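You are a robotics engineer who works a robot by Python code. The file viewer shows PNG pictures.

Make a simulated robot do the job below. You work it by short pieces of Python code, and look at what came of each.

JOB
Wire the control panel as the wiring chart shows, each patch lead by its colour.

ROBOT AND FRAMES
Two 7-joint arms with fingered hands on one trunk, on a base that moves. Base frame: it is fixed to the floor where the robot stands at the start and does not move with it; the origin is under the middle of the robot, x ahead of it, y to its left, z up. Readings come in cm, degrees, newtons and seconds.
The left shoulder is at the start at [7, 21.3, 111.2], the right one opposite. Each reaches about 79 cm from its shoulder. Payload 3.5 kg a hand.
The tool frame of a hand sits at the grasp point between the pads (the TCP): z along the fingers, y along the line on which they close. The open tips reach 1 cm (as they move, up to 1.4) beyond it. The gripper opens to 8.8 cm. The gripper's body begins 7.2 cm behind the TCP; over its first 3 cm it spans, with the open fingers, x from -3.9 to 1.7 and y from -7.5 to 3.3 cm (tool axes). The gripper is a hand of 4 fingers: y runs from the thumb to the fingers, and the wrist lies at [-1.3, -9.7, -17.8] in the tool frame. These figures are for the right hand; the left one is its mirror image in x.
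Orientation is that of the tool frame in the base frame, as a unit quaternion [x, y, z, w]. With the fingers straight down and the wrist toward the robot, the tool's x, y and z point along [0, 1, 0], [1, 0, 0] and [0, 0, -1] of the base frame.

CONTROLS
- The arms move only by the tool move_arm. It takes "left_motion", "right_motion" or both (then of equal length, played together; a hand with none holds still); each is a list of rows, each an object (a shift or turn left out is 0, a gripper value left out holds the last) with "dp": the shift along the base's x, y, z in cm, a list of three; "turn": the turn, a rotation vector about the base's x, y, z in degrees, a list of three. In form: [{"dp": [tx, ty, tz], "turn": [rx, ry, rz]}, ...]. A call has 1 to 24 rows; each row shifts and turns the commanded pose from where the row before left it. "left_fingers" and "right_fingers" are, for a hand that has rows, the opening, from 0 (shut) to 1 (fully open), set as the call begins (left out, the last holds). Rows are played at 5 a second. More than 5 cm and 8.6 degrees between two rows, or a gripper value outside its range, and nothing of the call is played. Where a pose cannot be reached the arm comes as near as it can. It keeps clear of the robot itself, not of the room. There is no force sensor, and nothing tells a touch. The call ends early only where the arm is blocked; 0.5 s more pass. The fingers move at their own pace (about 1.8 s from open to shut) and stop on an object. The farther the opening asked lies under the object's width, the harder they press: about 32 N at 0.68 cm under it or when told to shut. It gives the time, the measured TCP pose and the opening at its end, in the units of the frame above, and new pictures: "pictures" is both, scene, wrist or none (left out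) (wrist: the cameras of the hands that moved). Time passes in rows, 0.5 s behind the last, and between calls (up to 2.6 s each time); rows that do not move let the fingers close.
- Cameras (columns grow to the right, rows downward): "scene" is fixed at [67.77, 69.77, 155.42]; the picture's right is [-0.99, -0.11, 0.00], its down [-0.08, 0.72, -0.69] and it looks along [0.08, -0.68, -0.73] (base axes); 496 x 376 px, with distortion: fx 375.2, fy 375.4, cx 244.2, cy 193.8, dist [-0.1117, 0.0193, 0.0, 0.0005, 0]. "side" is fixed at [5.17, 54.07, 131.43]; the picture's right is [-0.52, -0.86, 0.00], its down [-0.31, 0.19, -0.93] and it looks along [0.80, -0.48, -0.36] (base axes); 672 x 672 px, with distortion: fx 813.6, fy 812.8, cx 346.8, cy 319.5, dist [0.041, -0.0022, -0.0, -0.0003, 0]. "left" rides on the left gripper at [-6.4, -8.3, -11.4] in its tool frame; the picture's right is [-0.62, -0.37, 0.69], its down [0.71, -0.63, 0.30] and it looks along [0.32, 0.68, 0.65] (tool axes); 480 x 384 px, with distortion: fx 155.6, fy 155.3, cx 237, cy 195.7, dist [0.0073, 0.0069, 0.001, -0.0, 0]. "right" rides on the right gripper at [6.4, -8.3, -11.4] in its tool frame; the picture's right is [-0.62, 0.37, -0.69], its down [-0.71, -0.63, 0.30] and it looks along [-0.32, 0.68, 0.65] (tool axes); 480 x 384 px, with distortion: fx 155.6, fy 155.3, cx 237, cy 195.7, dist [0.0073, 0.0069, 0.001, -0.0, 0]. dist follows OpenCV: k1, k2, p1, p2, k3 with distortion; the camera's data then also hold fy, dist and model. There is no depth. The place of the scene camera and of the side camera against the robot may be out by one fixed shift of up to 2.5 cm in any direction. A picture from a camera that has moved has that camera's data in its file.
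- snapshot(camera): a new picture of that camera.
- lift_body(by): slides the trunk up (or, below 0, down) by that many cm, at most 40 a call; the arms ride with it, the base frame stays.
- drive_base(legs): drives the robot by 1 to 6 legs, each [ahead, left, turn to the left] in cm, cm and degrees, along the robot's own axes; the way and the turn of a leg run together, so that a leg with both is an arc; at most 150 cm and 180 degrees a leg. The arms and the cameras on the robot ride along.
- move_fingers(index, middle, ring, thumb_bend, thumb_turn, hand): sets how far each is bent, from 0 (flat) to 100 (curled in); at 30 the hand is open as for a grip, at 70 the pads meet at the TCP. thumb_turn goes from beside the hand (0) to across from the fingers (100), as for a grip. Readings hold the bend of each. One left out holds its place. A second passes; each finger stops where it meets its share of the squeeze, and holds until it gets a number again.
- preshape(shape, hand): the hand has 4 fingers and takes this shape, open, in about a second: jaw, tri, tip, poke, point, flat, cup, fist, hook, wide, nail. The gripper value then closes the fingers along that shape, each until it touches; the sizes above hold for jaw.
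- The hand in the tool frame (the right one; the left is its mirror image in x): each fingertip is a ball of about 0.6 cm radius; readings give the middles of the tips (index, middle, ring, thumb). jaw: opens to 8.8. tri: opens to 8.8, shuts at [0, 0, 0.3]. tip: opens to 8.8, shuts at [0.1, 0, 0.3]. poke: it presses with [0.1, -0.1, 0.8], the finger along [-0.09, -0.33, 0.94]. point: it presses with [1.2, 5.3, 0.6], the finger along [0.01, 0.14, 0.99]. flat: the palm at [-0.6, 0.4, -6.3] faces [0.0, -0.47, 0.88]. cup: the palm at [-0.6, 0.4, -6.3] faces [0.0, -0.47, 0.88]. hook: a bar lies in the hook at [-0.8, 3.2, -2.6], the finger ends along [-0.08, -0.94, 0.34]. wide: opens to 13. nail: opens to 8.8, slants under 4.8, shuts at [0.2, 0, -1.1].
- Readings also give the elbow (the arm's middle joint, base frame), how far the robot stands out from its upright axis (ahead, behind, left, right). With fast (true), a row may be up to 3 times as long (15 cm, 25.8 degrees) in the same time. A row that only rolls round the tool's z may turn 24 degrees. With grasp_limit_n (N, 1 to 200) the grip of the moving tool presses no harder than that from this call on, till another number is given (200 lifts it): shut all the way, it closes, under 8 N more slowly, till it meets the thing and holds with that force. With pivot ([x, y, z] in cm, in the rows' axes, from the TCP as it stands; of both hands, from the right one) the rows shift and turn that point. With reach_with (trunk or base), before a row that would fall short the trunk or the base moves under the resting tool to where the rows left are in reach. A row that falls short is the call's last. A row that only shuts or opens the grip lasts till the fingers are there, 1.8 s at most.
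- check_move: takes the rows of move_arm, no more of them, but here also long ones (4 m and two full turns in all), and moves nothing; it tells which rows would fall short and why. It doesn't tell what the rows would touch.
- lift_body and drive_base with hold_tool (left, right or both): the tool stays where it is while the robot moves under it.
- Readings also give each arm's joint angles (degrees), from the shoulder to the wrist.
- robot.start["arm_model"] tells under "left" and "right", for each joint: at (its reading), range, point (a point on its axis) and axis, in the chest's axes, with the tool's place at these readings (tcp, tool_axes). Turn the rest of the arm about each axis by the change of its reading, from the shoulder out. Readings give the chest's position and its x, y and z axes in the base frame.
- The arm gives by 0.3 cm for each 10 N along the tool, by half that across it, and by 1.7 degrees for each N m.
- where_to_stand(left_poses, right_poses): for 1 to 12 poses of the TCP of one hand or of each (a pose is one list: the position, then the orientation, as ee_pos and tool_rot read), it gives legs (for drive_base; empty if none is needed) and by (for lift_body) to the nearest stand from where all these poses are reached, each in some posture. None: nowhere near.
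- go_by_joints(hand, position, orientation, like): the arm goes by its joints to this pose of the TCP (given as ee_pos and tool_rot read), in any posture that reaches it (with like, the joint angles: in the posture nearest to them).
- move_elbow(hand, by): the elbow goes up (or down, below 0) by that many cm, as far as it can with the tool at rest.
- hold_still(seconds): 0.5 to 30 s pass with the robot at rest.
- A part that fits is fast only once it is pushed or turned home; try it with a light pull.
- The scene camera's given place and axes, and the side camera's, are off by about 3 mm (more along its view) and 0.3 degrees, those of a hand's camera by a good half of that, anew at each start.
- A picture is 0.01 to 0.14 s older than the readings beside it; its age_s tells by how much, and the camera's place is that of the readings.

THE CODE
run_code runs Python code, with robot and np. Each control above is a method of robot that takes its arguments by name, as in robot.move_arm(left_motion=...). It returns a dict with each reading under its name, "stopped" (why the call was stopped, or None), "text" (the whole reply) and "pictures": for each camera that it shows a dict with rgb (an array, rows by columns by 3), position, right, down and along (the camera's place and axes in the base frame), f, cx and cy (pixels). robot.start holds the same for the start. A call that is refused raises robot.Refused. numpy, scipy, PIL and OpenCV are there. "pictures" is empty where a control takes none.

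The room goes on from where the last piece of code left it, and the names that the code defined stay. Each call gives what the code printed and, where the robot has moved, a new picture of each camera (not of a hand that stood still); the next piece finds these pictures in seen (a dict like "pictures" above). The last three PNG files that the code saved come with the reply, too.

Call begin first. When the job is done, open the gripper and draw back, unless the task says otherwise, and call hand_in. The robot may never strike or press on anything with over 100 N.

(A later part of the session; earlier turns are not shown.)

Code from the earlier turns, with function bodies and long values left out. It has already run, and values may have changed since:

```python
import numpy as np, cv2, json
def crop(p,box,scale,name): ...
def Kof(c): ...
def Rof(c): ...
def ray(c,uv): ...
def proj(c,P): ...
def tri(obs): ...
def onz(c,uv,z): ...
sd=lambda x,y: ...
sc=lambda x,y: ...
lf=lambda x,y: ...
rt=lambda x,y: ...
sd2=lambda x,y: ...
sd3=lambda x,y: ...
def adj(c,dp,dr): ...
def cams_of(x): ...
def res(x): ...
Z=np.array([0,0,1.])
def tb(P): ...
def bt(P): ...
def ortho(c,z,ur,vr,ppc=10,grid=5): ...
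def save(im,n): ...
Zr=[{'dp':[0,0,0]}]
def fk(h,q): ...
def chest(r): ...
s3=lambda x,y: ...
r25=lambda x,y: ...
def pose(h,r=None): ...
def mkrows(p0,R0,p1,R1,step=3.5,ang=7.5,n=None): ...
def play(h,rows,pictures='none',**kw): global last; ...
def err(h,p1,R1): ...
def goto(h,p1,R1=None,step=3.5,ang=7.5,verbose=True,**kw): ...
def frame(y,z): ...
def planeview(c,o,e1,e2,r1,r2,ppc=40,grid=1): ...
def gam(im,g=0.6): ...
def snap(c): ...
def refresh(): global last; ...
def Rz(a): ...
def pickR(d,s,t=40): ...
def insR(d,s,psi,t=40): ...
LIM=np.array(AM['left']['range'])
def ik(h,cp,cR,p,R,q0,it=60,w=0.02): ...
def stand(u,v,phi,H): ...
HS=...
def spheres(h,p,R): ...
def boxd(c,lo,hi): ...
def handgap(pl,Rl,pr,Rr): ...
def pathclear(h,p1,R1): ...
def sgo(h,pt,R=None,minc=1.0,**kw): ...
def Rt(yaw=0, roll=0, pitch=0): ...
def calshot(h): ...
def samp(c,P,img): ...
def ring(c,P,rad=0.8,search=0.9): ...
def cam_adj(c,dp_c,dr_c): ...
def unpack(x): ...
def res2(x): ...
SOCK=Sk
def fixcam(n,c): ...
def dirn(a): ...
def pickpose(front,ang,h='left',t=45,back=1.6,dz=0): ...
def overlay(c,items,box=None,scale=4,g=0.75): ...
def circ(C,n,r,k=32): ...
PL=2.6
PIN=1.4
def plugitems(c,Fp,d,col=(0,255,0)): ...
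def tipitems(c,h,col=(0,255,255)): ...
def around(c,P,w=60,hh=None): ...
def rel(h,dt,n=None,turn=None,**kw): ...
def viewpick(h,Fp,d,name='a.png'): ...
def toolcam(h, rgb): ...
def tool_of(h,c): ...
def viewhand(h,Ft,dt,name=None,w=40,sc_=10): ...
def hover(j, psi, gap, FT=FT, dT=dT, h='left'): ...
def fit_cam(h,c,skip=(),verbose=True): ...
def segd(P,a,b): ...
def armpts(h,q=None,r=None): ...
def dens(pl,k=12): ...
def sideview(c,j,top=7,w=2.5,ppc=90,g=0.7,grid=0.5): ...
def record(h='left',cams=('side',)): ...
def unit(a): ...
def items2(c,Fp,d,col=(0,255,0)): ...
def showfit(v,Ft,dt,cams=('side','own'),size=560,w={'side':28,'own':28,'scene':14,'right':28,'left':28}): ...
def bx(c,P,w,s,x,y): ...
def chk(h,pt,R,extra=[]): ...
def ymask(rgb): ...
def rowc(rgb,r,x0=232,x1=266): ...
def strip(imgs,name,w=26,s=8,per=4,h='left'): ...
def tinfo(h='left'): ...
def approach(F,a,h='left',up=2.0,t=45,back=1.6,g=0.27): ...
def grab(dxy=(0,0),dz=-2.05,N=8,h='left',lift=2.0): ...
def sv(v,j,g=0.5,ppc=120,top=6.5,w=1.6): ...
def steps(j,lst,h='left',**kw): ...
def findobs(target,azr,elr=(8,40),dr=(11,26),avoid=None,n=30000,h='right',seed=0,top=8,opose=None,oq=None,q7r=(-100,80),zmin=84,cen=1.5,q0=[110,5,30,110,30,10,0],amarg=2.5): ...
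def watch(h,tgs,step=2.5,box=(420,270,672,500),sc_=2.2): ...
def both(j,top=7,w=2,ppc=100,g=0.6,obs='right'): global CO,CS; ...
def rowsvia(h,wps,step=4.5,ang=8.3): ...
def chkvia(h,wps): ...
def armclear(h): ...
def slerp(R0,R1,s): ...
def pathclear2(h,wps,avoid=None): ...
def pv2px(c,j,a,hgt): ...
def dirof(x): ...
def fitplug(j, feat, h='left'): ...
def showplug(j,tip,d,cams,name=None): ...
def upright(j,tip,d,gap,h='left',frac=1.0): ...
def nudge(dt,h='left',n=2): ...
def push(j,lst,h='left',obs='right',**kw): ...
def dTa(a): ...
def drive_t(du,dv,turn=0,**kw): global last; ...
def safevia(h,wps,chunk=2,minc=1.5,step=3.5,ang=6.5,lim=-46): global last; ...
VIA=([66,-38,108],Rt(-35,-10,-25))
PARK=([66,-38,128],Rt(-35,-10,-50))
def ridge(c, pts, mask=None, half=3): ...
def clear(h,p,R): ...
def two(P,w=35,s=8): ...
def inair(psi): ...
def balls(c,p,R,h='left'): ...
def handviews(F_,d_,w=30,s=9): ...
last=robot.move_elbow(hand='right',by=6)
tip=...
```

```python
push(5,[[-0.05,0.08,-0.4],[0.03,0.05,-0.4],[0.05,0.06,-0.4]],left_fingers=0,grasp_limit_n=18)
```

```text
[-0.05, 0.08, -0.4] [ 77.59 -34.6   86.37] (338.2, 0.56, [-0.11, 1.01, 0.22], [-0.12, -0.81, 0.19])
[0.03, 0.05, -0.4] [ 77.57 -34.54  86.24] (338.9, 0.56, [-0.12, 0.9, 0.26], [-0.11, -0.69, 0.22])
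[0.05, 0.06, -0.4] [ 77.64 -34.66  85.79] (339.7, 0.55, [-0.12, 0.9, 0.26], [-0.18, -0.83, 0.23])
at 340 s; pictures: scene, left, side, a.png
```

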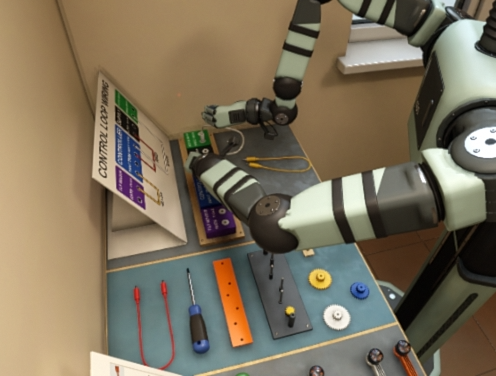

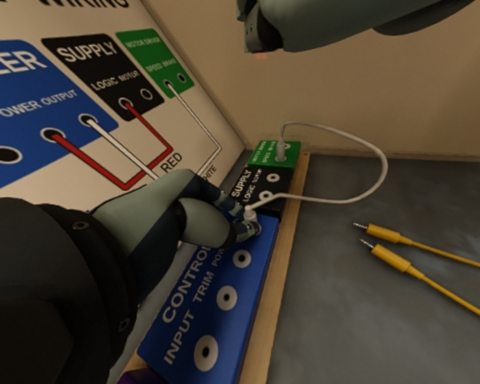

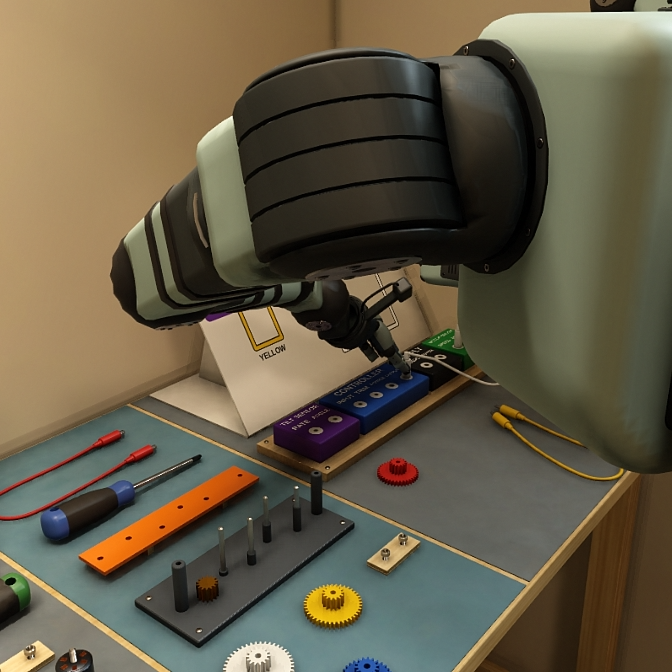

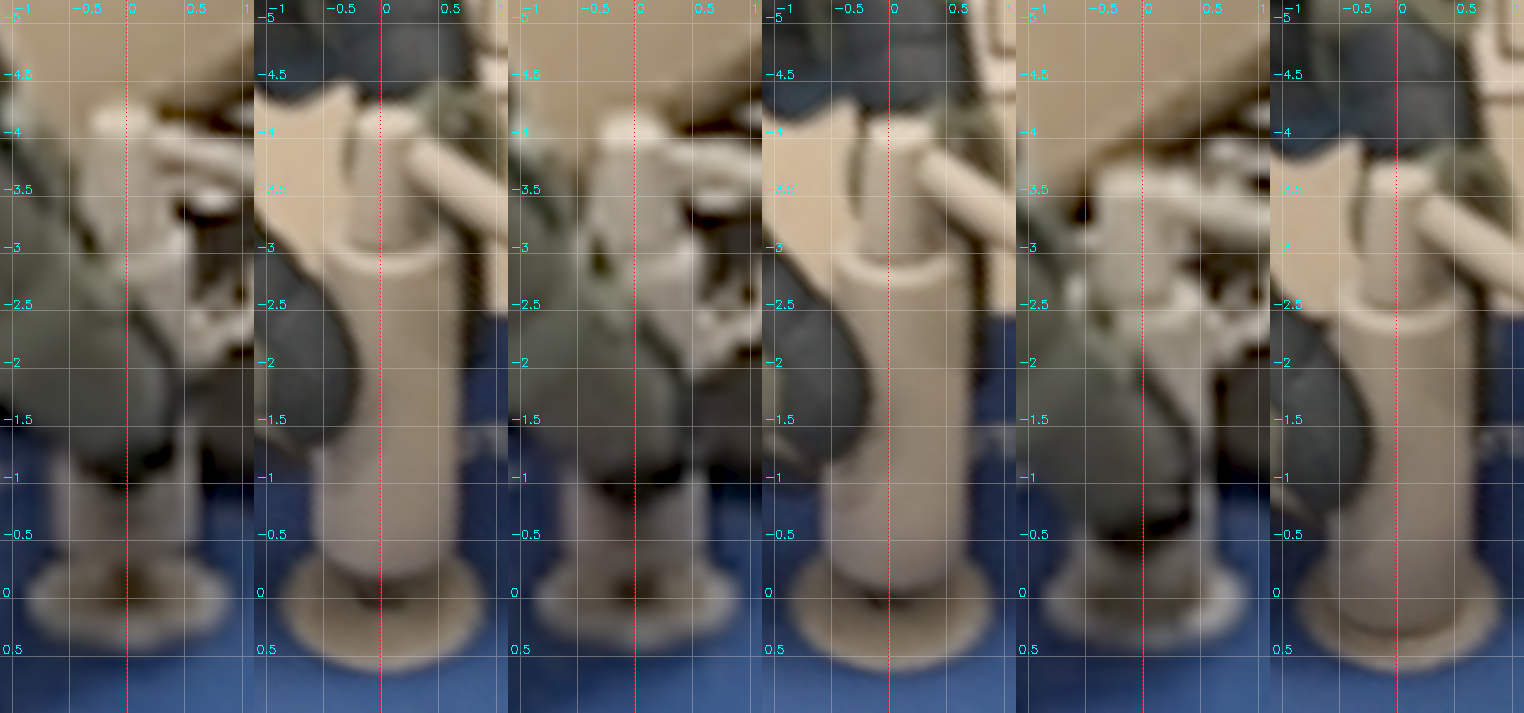

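```python
def finish(j,unload,h='left',obs='right',g=0.26):
    push(j,[unload,[0,0,0.3]],h=h,obs=obs,grasp_limit_n=10,**{h+'_fingers':0})
    play(h,[{'dp':[0,0,-0.3]}]+Zr*3,**{h+'_fingers':g})
    p,R=pose(h);hd=unit(R[:,2]*[1,1,0]);nudge(tb(-hd*2.5+Z*1.0),h,n=3)
    save(both(j,top=5.2,w=1.6,ppc=100,obs=obs),'b.png')
finish(5,[-0.08,-0.12,0.85])
```

```text
[-0.08, -0.12, 0.85] [ 77.91 -34.56  85.92] (340.8, 0.47, [-0.19, 0.61, 0.22], [0.35, 0.34, -0.2])
[0, 0, 0.3] [ 77.83 -34.36  85.93] (341.9, 0.4, [-0.31, 0.55, 0.3], [0.25, 0.03, 0.02])
right sockets [7, 9] corr [ 0.06 -0.06  0.02  0.02  0.03  0.01] cost 0.4
at 344 s; pictures: scene, left, side, a.png, b.png
```

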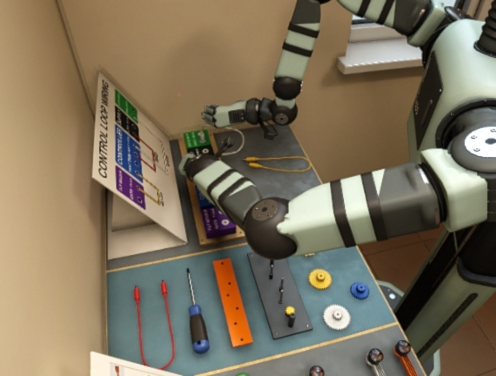

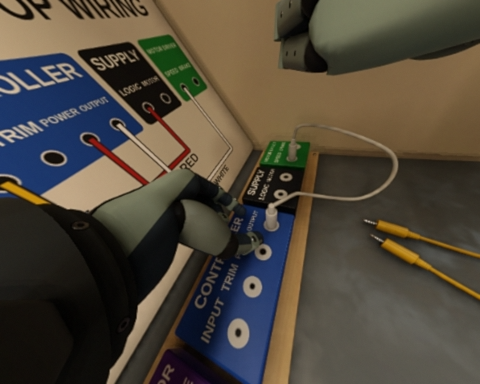

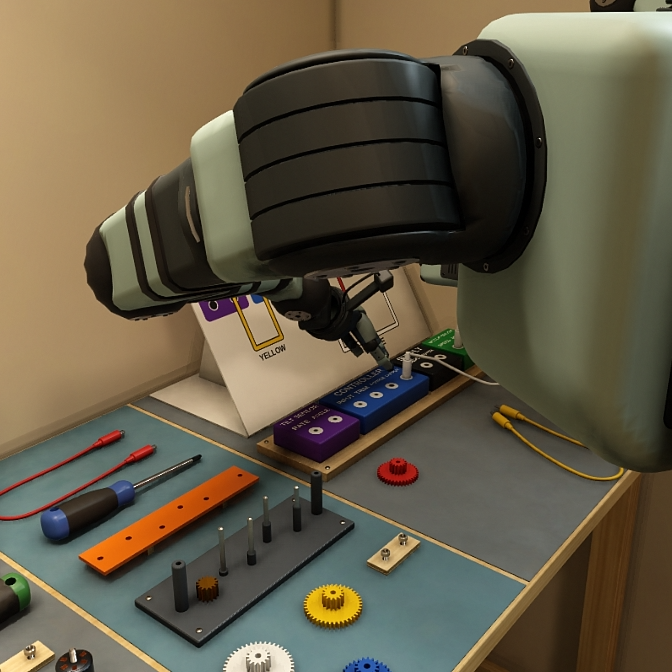

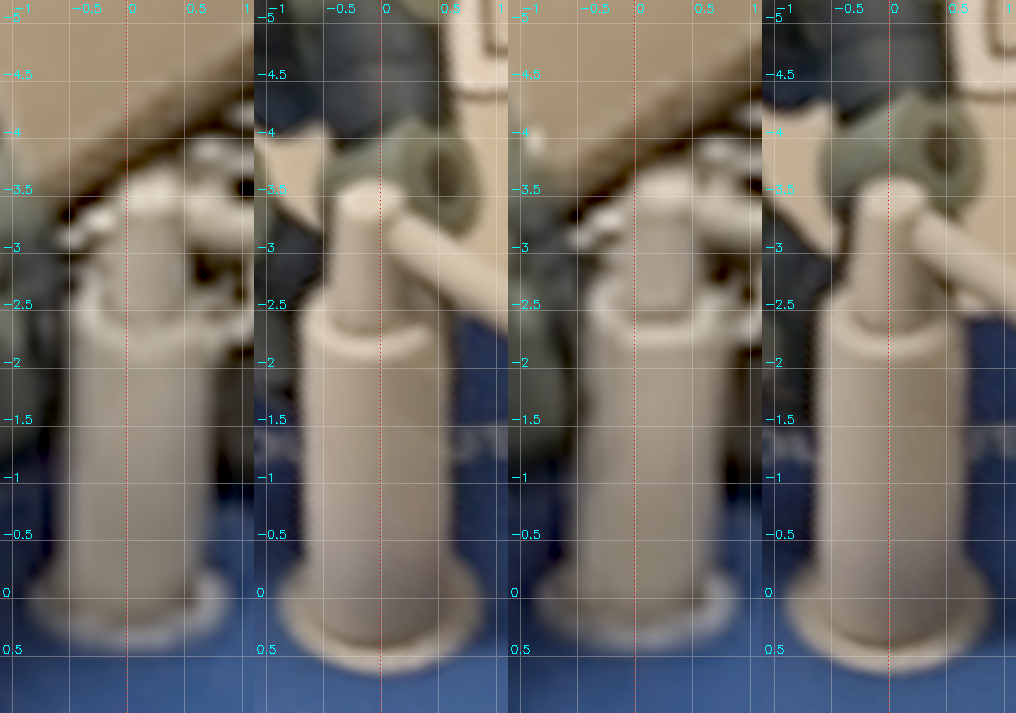

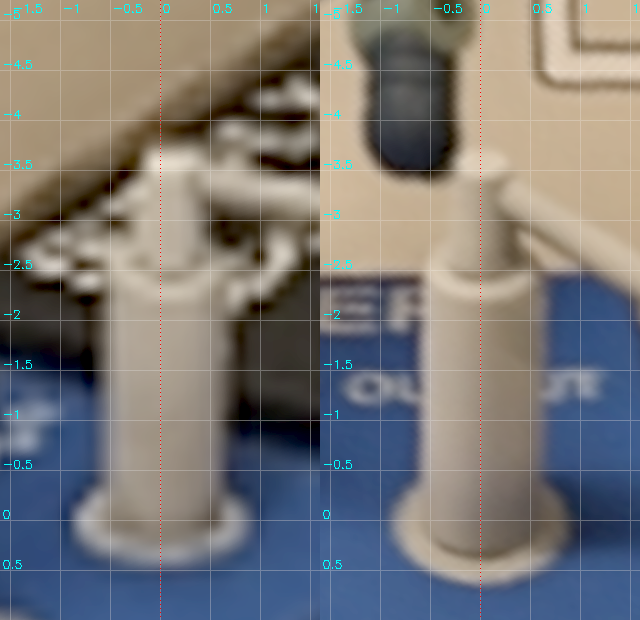

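```python
import inspect
names=['pickR','pickpose','insR','hover','pose','refresh','snap','fixcam','fit_cam','ortho','planeview','sideview','play','goto','sgo','safevia','rel','nudge','chk','chkvia','clear','pathclear','pathclear2','handgap','findobs','drive_t','approach','grab','watch','record','showfit','both','fitplug','showplug','upright','push','finish','tinfo','Rt','dTa','dirn','save','strip','handviews','viewhand','overlay','around','ridge','bx','onz','tri','toolcam','mkrows']
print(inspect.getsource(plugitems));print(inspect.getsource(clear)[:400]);print(HS);print(PIN,PL,LIM)
p,R=pose('left');print(tb(p),tb(R.T))
print(pathclear2('left',[(tb(p)+[0,3,3],R),(tb(p)+[-2,10,8],R)]))
save(cv2.resize(snap('scene')['rgb'],None,fx=2.4,fy=2.4,interpolation=cv2.INTER_CUBIC),'a.png');save(snap('side')['rgb'],'b.png')
```

```text
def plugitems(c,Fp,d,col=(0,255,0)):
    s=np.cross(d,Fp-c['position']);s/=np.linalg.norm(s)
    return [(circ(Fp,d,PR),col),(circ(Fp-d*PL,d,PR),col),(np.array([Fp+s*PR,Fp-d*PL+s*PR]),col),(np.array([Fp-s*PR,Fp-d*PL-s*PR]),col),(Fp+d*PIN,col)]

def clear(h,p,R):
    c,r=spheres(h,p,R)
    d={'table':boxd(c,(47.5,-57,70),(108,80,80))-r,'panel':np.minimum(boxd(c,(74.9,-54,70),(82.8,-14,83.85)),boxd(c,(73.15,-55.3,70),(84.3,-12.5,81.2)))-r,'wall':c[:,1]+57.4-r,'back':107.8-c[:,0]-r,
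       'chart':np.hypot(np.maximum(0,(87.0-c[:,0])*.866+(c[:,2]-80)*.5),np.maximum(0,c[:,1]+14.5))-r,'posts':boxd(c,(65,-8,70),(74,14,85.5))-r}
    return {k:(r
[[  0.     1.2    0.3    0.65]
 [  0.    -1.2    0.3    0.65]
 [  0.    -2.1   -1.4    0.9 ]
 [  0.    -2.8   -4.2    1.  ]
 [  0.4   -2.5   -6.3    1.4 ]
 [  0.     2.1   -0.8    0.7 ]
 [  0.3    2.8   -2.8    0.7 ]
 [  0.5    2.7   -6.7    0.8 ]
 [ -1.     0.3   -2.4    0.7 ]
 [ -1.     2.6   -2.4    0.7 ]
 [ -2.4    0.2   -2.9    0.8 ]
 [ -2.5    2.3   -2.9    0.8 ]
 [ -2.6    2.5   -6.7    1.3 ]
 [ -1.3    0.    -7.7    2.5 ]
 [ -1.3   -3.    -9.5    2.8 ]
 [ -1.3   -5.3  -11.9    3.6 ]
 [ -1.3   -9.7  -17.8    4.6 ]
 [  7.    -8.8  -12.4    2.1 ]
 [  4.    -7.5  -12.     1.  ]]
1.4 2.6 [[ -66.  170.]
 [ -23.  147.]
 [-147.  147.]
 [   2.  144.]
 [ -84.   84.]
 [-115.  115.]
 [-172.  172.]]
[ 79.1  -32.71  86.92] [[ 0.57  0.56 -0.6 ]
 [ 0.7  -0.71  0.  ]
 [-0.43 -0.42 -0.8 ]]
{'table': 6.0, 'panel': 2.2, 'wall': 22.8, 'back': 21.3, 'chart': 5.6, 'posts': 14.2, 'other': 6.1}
at 344 s; pictures: a.png, b.png
```

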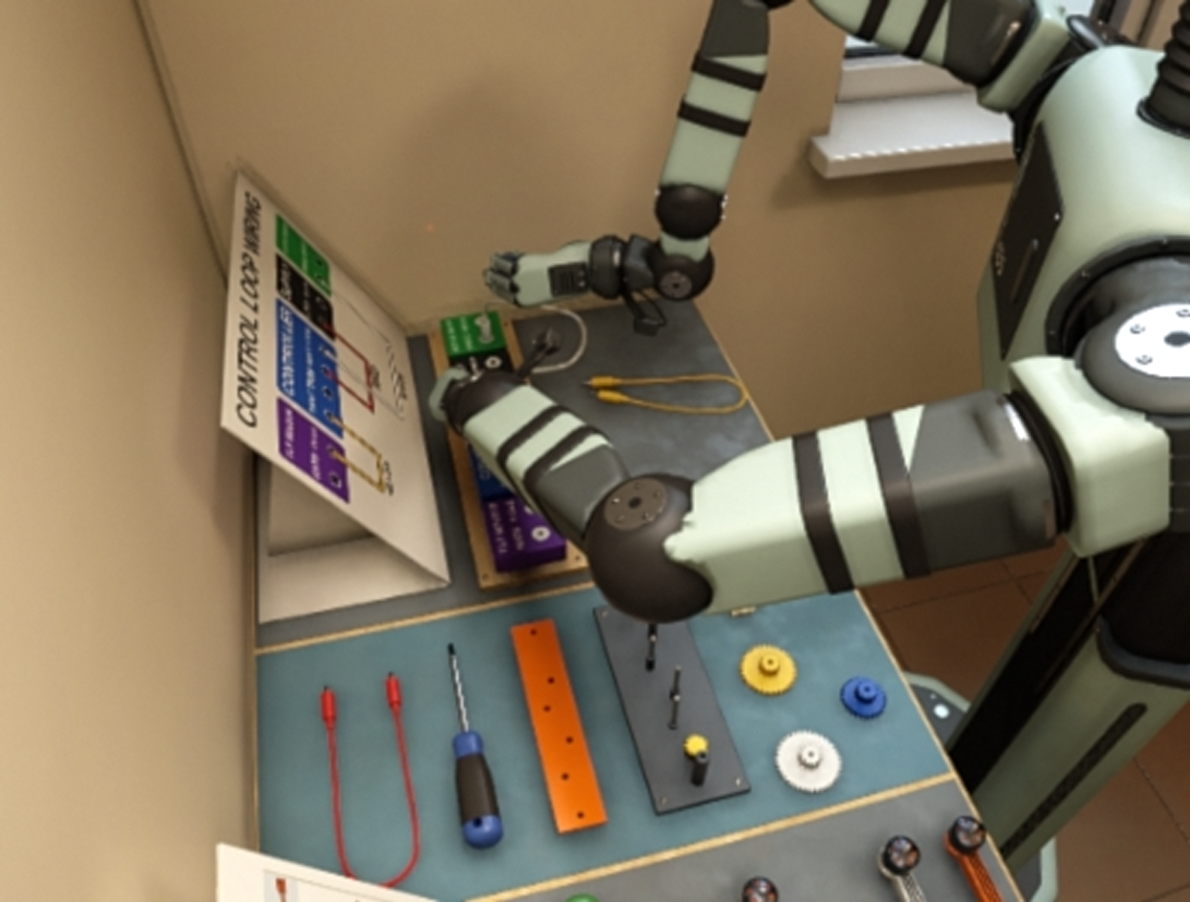

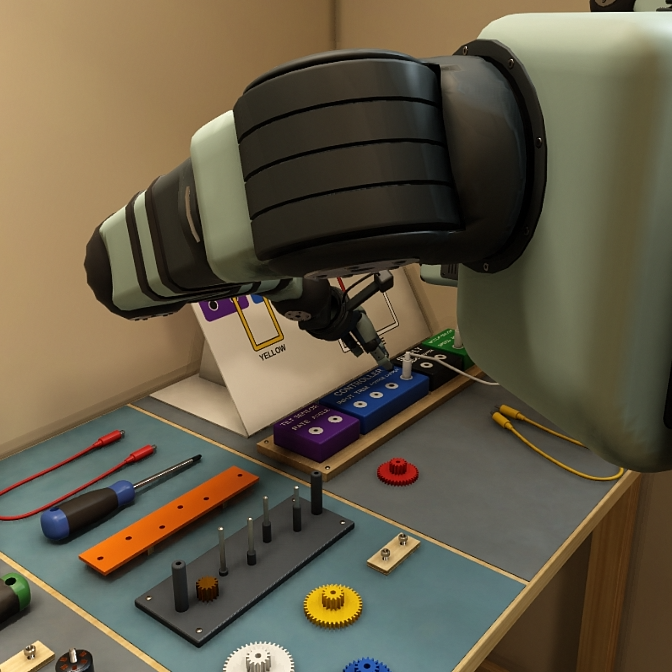

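```python
p,R=pose('left')
safevia('left',[(tb(p)+[0,3,3],R),(tb(p)+[-2,12,10],R)],lim=-99)
refresh()
cs=fixcam('scene',snap('scene'));cd=fixcam('side',snap('side'))
save(np.hstack([ortho(cs,80.3,(45,110),(-58,25),10),ortho(cd,80.3,(45,110),(-58,25),10)]),'a.png')
cr=fit_cam('right',snap('right'),skip=(5,8))
save(overlay(cr,[(SOCK[4],(0,255,0)),(SOCK[6],(0,255,0))],around(cr,SOCK[6],110,80),5),'b.png')
```

```text
left at [ 79.21 -29.81  90.03] err [-0.11  0.1  -0.11] [-0.03 -0.04 -0.15] [67.0, 26.3, 95.6, 78.3, 29.7, 8.3, -56.6] elbow [ 74.67  12.39 112.13] worst 0
left at [ 76.97 -20.78  96.77] err [0.13 0.07 0.15] [ 0.16 -0.08  0.08] [70.5, 46.3, 99.8, 106.0, 37.4, 11.7, -47.5] elbow [ 75.21  22.09 115.53] worst 0
right sockets [7, 9] corr [ 0.1   0.07  0.07 -0.04  0.03 -0.  ] cost 1.2
at 348 s; pictures: scene, left, side, a.png, b.png
```

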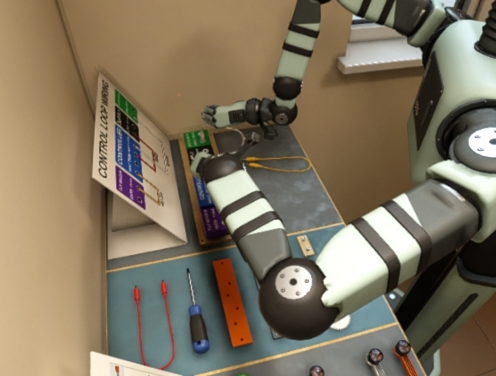

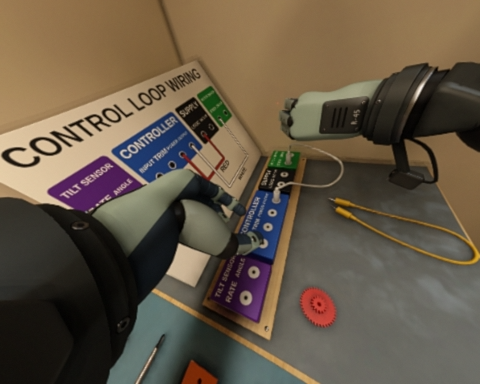

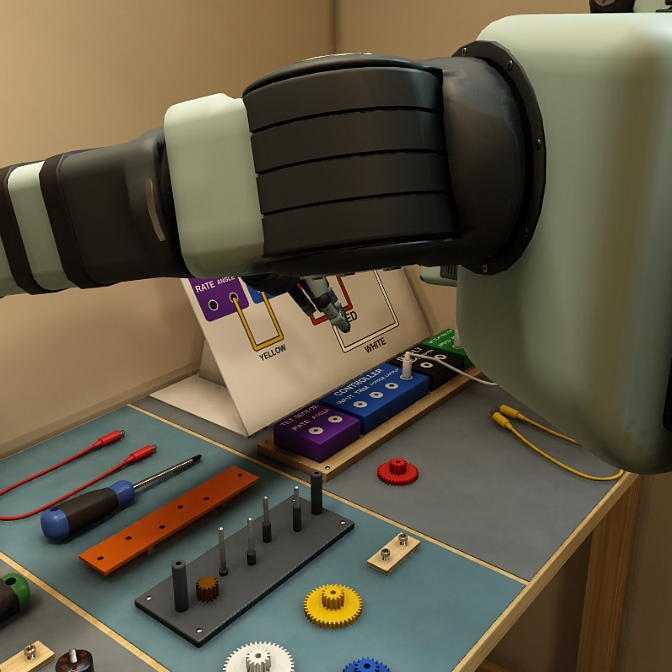

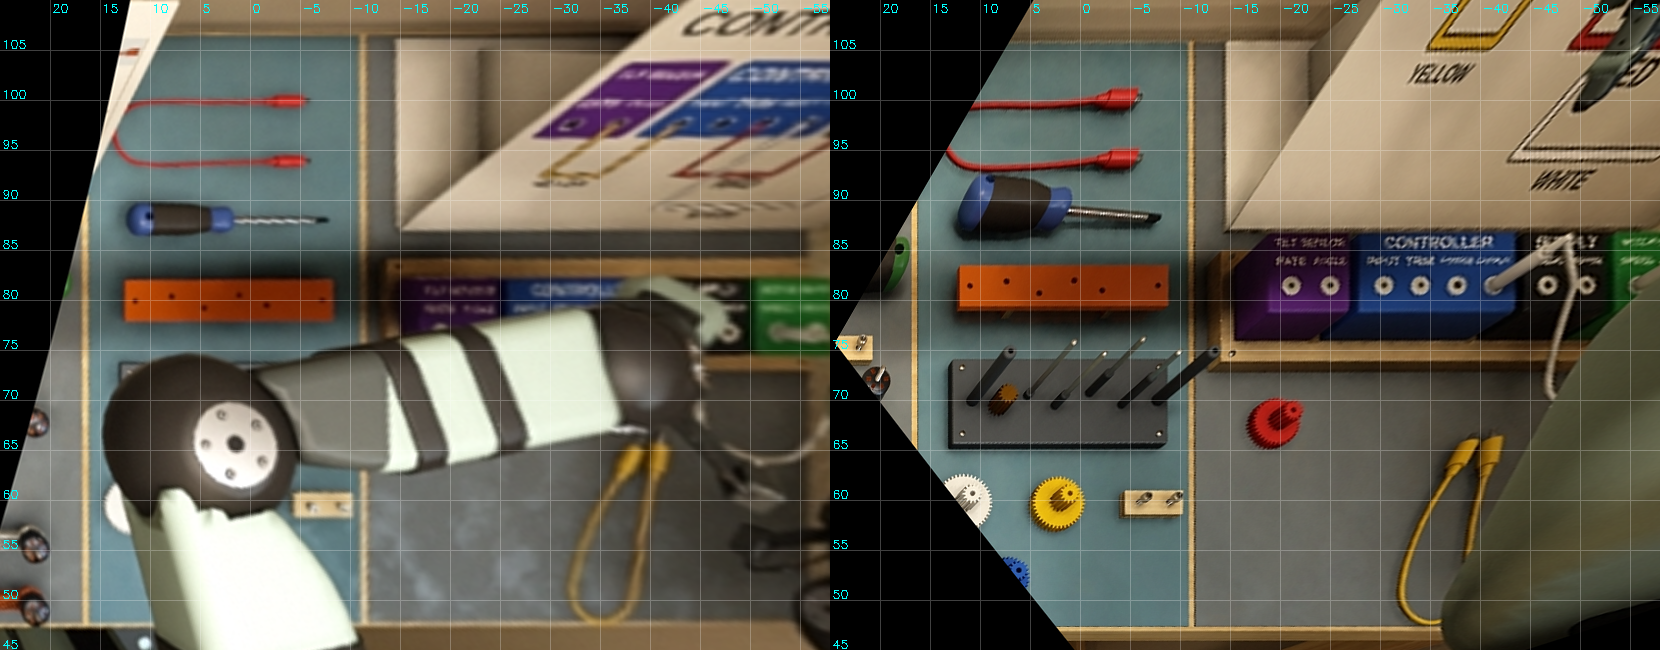

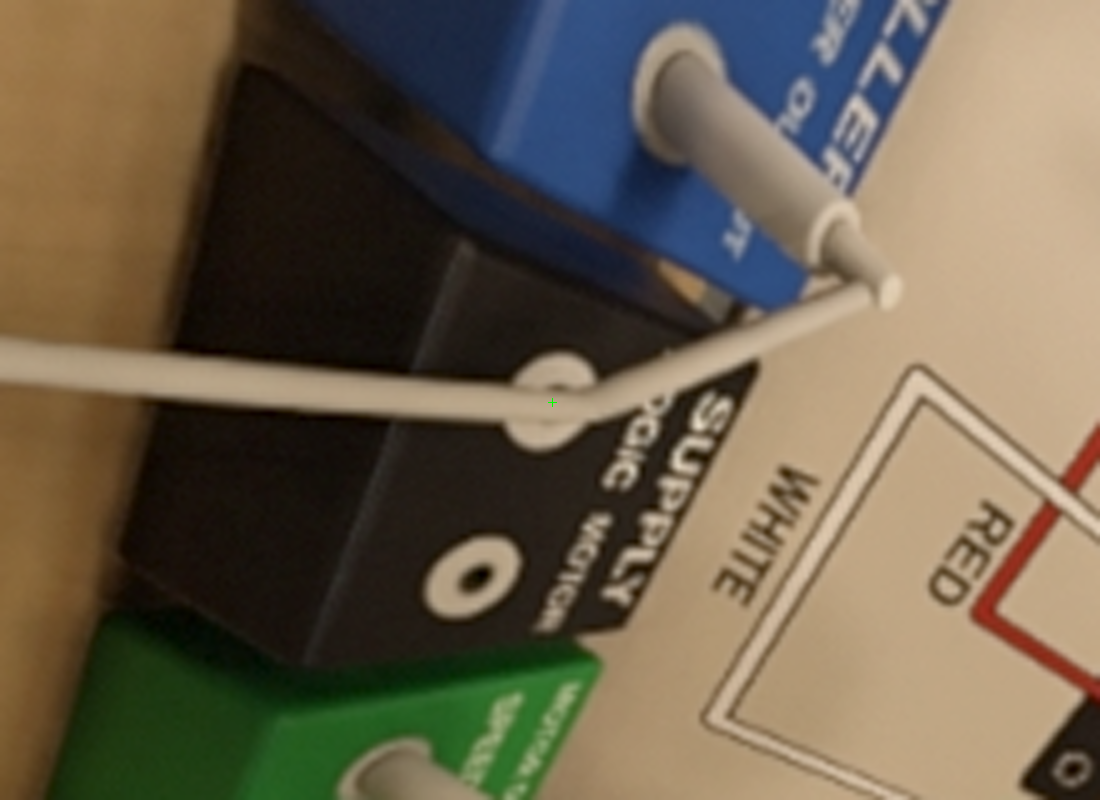

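```python
import linecache
fn=both.__code__.co_filename
keys=[k for k in linecache.cache if k[:4]==fn[:4]]
print(VIA[0],PARK[0]);print(pathclear2('right',[VIA,PARK]),chkvia('right',[VIA,PARK]))
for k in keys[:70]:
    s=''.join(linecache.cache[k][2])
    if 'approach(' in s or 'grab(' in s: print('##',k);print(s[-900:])
p,R=pickpose([65.35,-38.25,80.6],-28);print(p,ik('left',*chest(last),bt(p),R,last['left_joint angles'])[:3])
```

```text
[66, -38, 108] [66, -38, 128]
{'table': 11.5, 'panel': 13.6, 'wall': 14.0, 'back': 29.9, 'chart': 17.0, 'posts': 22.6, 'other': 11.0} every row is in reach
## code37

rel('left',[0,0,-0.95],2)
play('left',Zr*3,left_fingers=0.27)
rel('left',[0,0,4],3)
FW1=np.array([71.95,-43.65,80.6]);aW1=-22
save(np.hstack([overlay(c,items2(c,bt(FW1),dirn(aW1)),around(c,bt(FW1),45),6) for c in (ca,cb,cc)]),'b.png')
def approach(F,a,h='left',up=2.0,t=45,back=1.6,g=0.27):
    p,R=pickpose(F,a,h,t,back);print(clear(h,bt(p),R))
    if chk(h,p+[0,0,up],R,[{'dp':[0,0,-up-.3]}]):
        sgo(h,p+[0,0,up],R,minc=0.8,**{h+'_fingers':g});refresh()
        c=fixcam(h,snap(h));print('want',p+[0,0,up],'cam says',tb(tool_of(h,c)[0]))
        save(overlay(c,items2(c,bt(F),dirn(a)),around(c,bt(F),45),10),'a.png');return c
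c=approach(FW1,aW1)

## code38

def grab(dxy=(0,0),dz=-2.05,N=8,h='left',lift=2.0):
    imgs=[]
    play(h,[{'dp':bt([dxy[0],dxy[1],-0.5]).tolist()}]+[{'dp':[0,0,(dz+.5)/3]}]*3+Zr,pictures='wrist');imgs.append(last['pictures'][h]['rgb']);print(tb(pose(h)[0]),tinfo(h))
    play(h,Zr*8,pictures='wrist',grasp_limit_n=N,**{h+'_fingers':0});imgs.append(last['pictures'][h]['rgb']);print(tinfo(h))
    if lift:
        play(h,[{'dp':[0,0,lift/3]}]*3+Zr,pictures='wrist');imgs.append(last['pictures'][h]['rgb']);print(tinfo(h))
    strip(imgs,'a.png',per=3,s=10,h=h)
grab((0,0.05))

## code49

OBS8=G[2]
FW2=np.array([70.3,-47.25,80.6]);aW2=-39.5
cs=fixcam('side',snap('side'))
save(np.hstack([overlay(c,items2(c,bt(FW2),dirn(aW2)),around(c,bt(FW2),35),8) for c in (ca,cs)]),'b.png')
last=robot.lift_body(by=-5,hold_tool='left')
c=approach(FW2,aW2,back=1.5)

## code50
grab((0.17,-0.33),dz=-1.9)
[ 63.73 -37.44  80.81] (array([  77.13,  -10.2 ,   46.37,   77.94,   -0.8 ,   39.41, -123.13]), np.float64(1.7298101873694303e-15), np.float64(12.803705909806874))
at 348 s; pictures: scene, side
```

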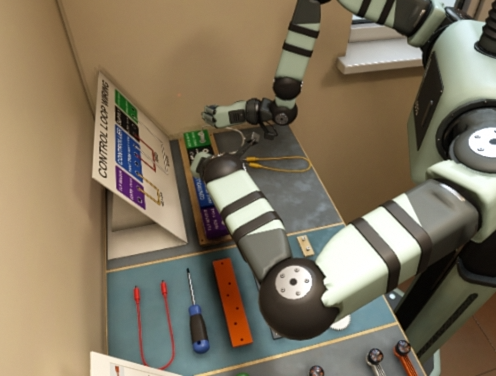

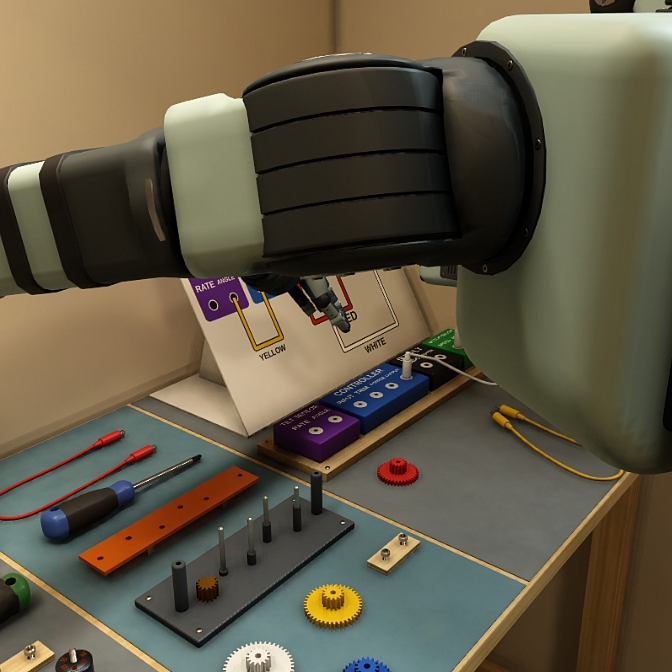

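```python
safevia('right',[VIA,PARK],lim=-44)
p,R=pickpose([65.35,-38.25,80.6],-28)
Rm=slerp(pose('left')[1],R,0.5)
wps=[([72,-27,96],Rm),(p+[0,0,7],R)]
print(pathclear2('left',wps),chkvia('left',wps+[(p,R)]))
```

```text
elbow raised -45.090960002350776 [ 43.37 -45.3  126.74]
elbow raised -48.22637667661704 [ 40.57 -47.65 123.96]
elbow raised -48.38041071562948 [ 40.23 -47.6  124.46]
elbow raised -48.60378379753123 [ 43.42 -45.37 127.86]
elbow raised -46.44908548868871 [ 41.92 -46.42 128.23]
elbow raised -46.92684077868527 [ 41.11 -46.69 128.18]
right at [ 65.99 -38.05 107.67] err [0.01 0.05 0.33] [ 0.35 -0.05 -0.12] [105.2, 34.0, 44.5, 133.8, -81.0, 108.6, -139.9] elbow [ 41.11 -46.69 128.18] worst -48.6
elbow raised -47.387967821107715 [ 39.99 -45.32 133.78]
elbow raised -46.698960369284556 [ 38.38 -43.41 138.68]
elbow raised -44.93949006211588 [ 36.17 -42.94 140.68]
right at [ 65.99 -37.76 128.07] err [ 0.01 -0.24 -0.07] [-0.02  0.21 -0.18] [137.6, 32.4, 42.5, 138.3, -81.3, 114.1, -139.6] elbow [ 36.17 -42.94 140.68] worst -47.4
{'table': 6.9, 'panel': 9.4, 'wall': 17.3, 'back': 23.5, 'chart': 12.5, 'posts': 15.5, 'other': 15.1} every row is in reach
at 368 s; pictures: scene, right, side
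```

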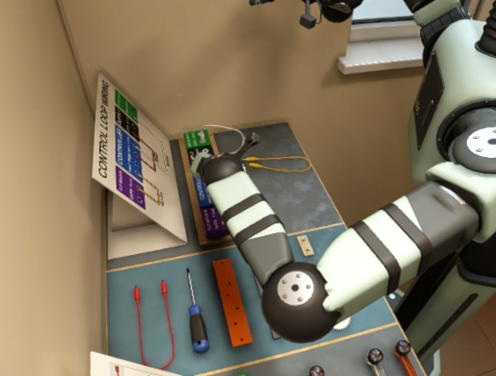

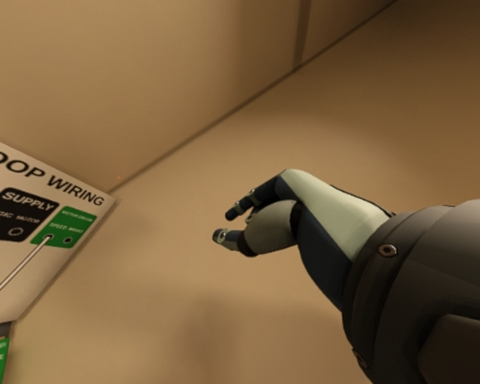

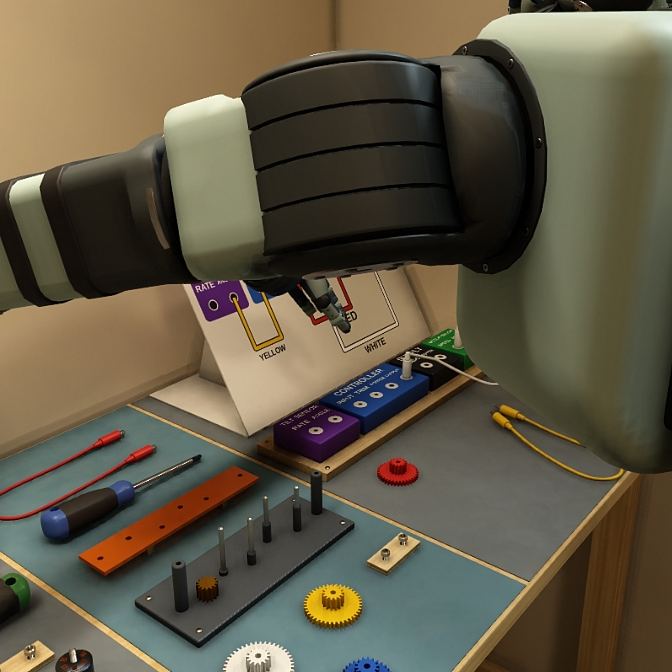

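```python
sgo('left',*wps[0]);refresh();ca=fit_cam('left',snap('left'),skip=(5,8))
sgo('left',*wps[1]);refresh();cb=fit_cam('left',snap('left'),skip=(5,8))
cd=fixcam('side',snap('side'))
save(np.hstack([ortho(c,80.6,(58,70),(-45,-33),45,1) for c in(ca,cb,cd)]),'a.png')
```

```text
left at [ 72.24 -27.11  96.04] err [-0.24  0.11 -0.04] [-0.    0.17  0.08] q [76.5, 30.5, 92.1, 108.2, 36.8, 30.3, -86.8] elbow [ 76.2   13.99 116.31] gap 2.44
left sockets [1, 2, 3, 4, 7] corr [ 0.01 -0.02  0.06  0.   -0.02 -0.02] cost 0.5
left at [ 63.43 -37.49  87.99] err [ 0.3   0.04 -0.18] [-0.28 -0.14  0.01] q [76.2, 0.0, 67.6, 90.2, 12.6, 44.3, -133.8] elbow [ 70.52  -0.34 114.6 ] gap 2.44
left sockets [4] corr [-0.08 -0.    0.05  0.01 -0.03  0.02] cost 0.5
at 373 s; pictures: scene, left, side, a.png
```

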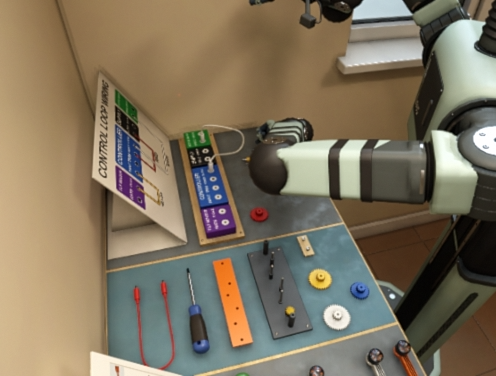

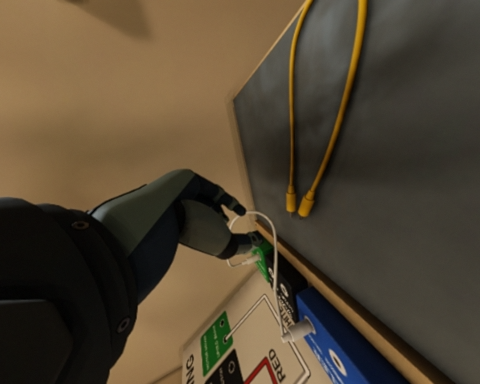

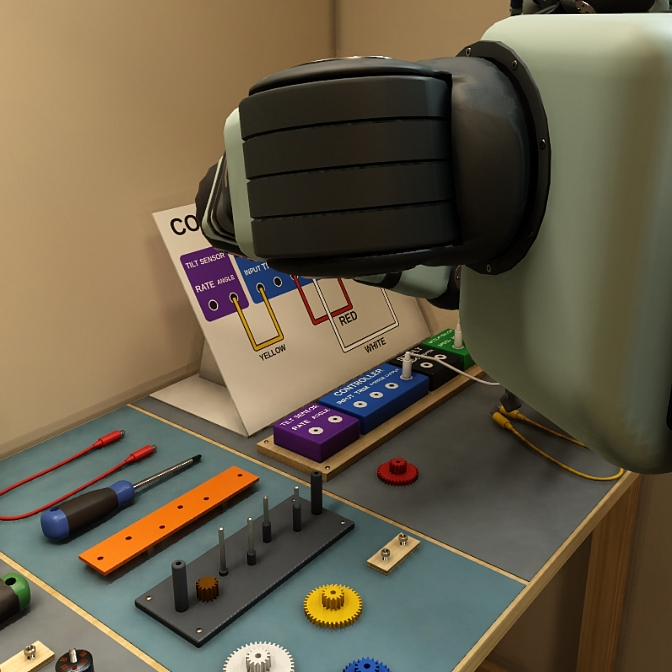

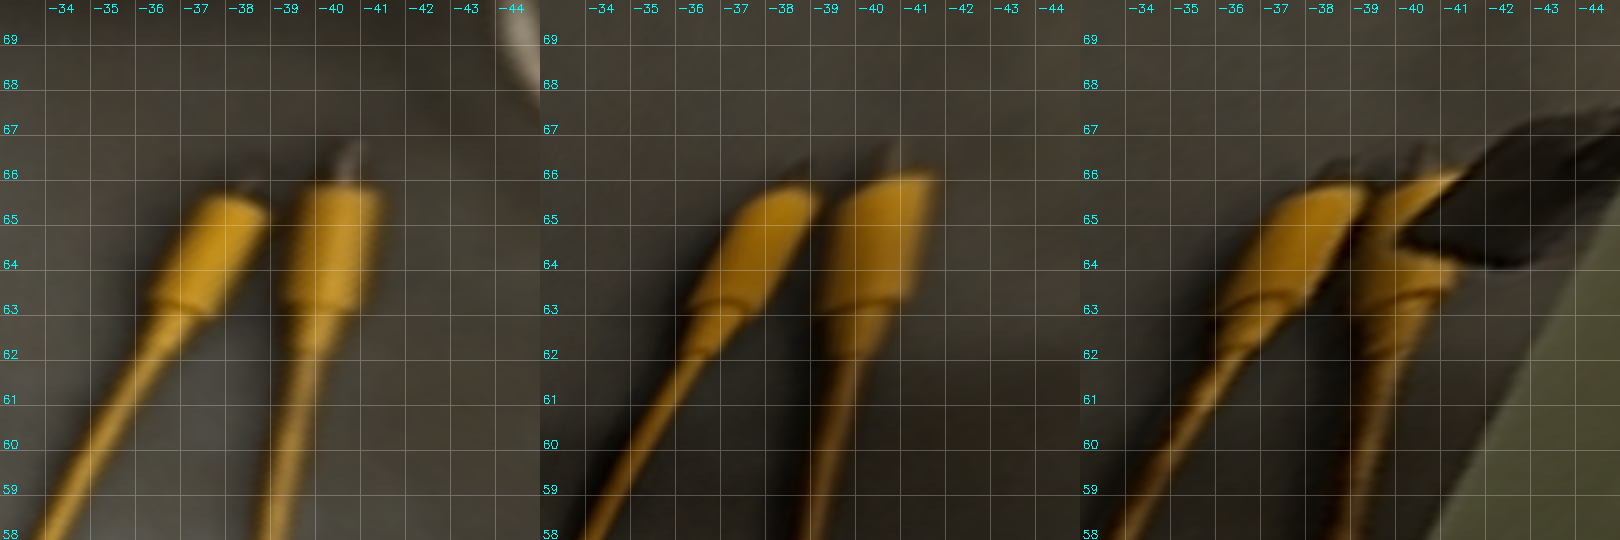

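```python
FY1=np.array([65.27,-38.2,80.6]);aY1=-28
FY2=np.array([65.65,-40.55,80.6]);aY2=-9
save(np.hstack([overlay(c,items2(c,bt(FY1),dirn(aY1))+items2(c,bt(FY2),dirn(aY2),(0,255,255)),around(c,bt(FY1),30),9) for c in (ca,cb,cd)]),'b.png')
c=approach(FY1,aY1,back=1.6,g=0.24)
```

```text
{'table': (-0.1, 0), 'panel': (8.1, 1), 'wall': (17.3, 11), 'back': (42.8, 1), 'chart': (19.2, 1), 'posts': (14.5, 16)}
left at [ 63.9  -37.28  82.68] err [-0.25 -0.11  0.13] [ 0.14  0.06 -0.11] q [71.3, -2.5, 59.5, 82.1, 1.0, 41.1, -138.4] elbow [ 69.53  -0.76 112.  ] gap 1.95
want [ 63.65 -37.39  82.81] cam says [ 63.72 -37.12  82.63]
at 375 s; pictures: scene, left, side, b.png, a.png
```

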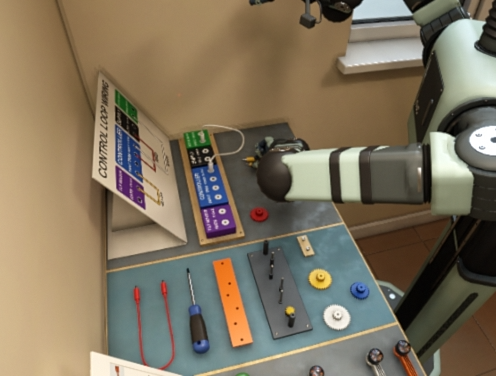

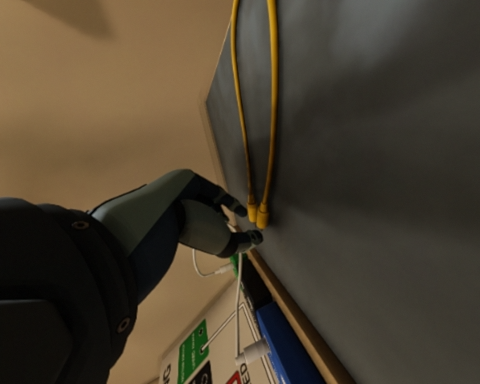

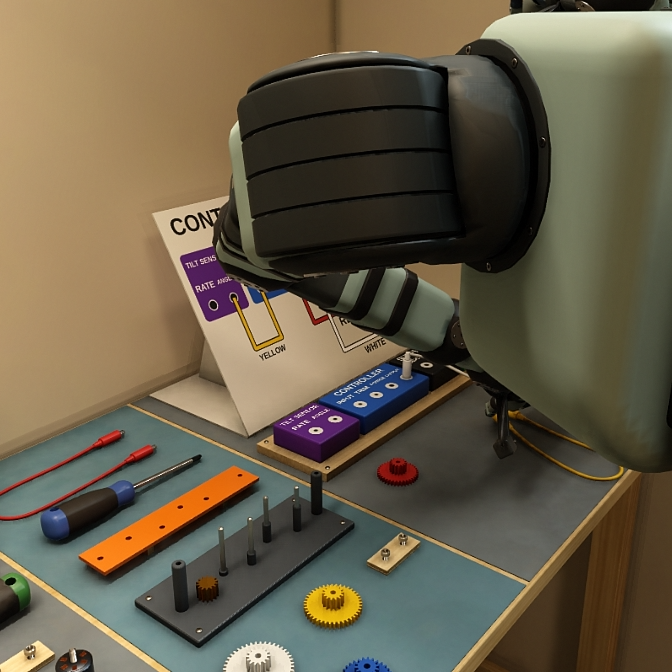

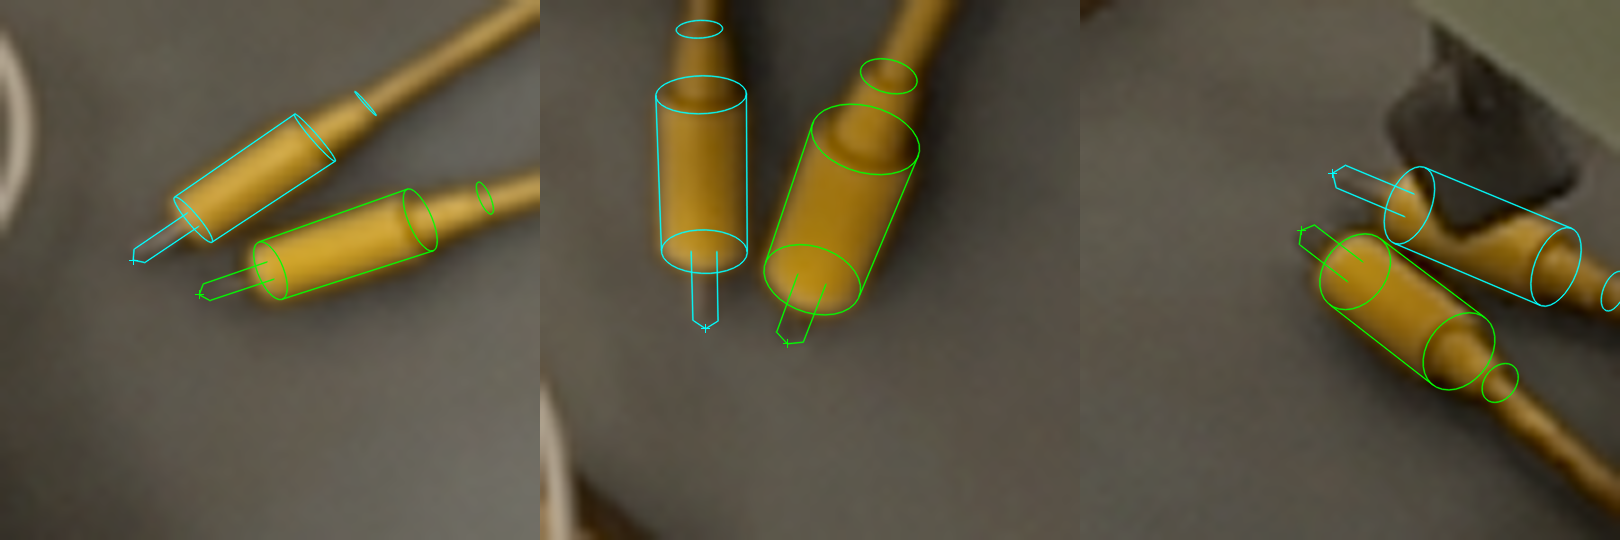

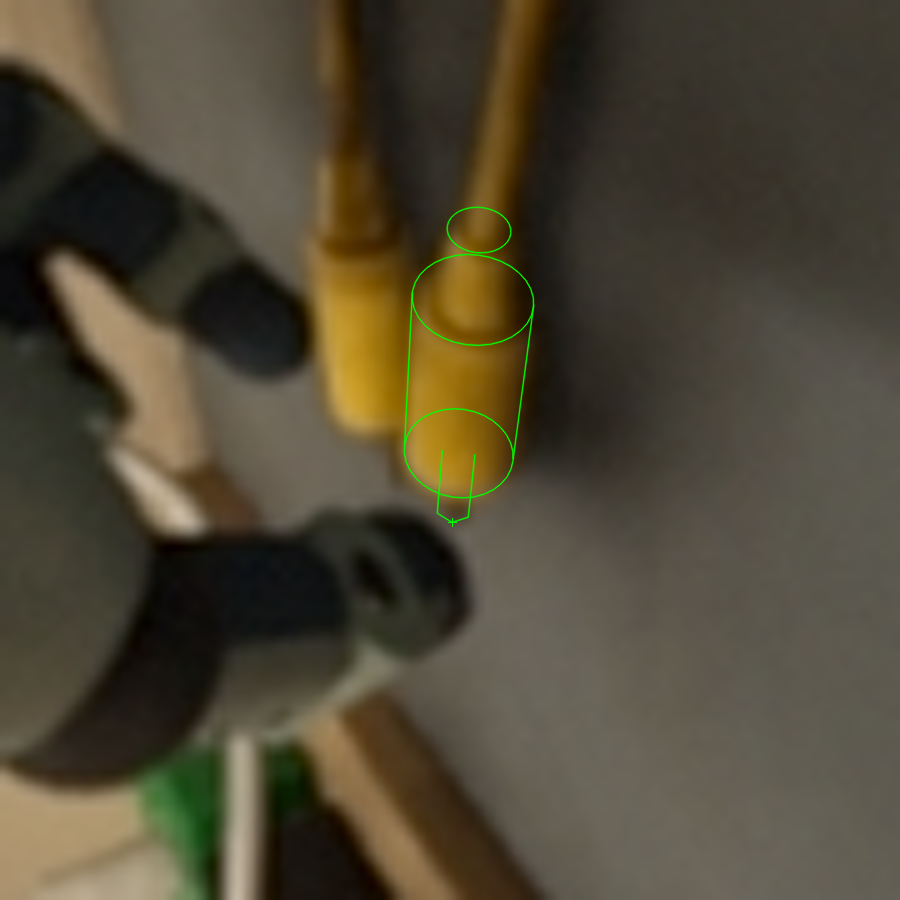

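```python
nudge([0,-0.27,0],n=1)
grab((0,0),dz=-1.9,N=8,lift=2.0)
```

```text
[ 64.03 -37.72  80.87] (377.0, 1.97, [0.03, 1.59, 0.41], [0.05, -1.74, 0.2])
(379.2, 0.6, [-0.15, 0.75, 0.44], [-0.08, -1.12, 0.23])
(380.4, 0.65, [-0.13, 0.9, 0.43], [-0.11, -1.08, 0.12])
at 381 s; pictures: scene, left, side, a.png
```

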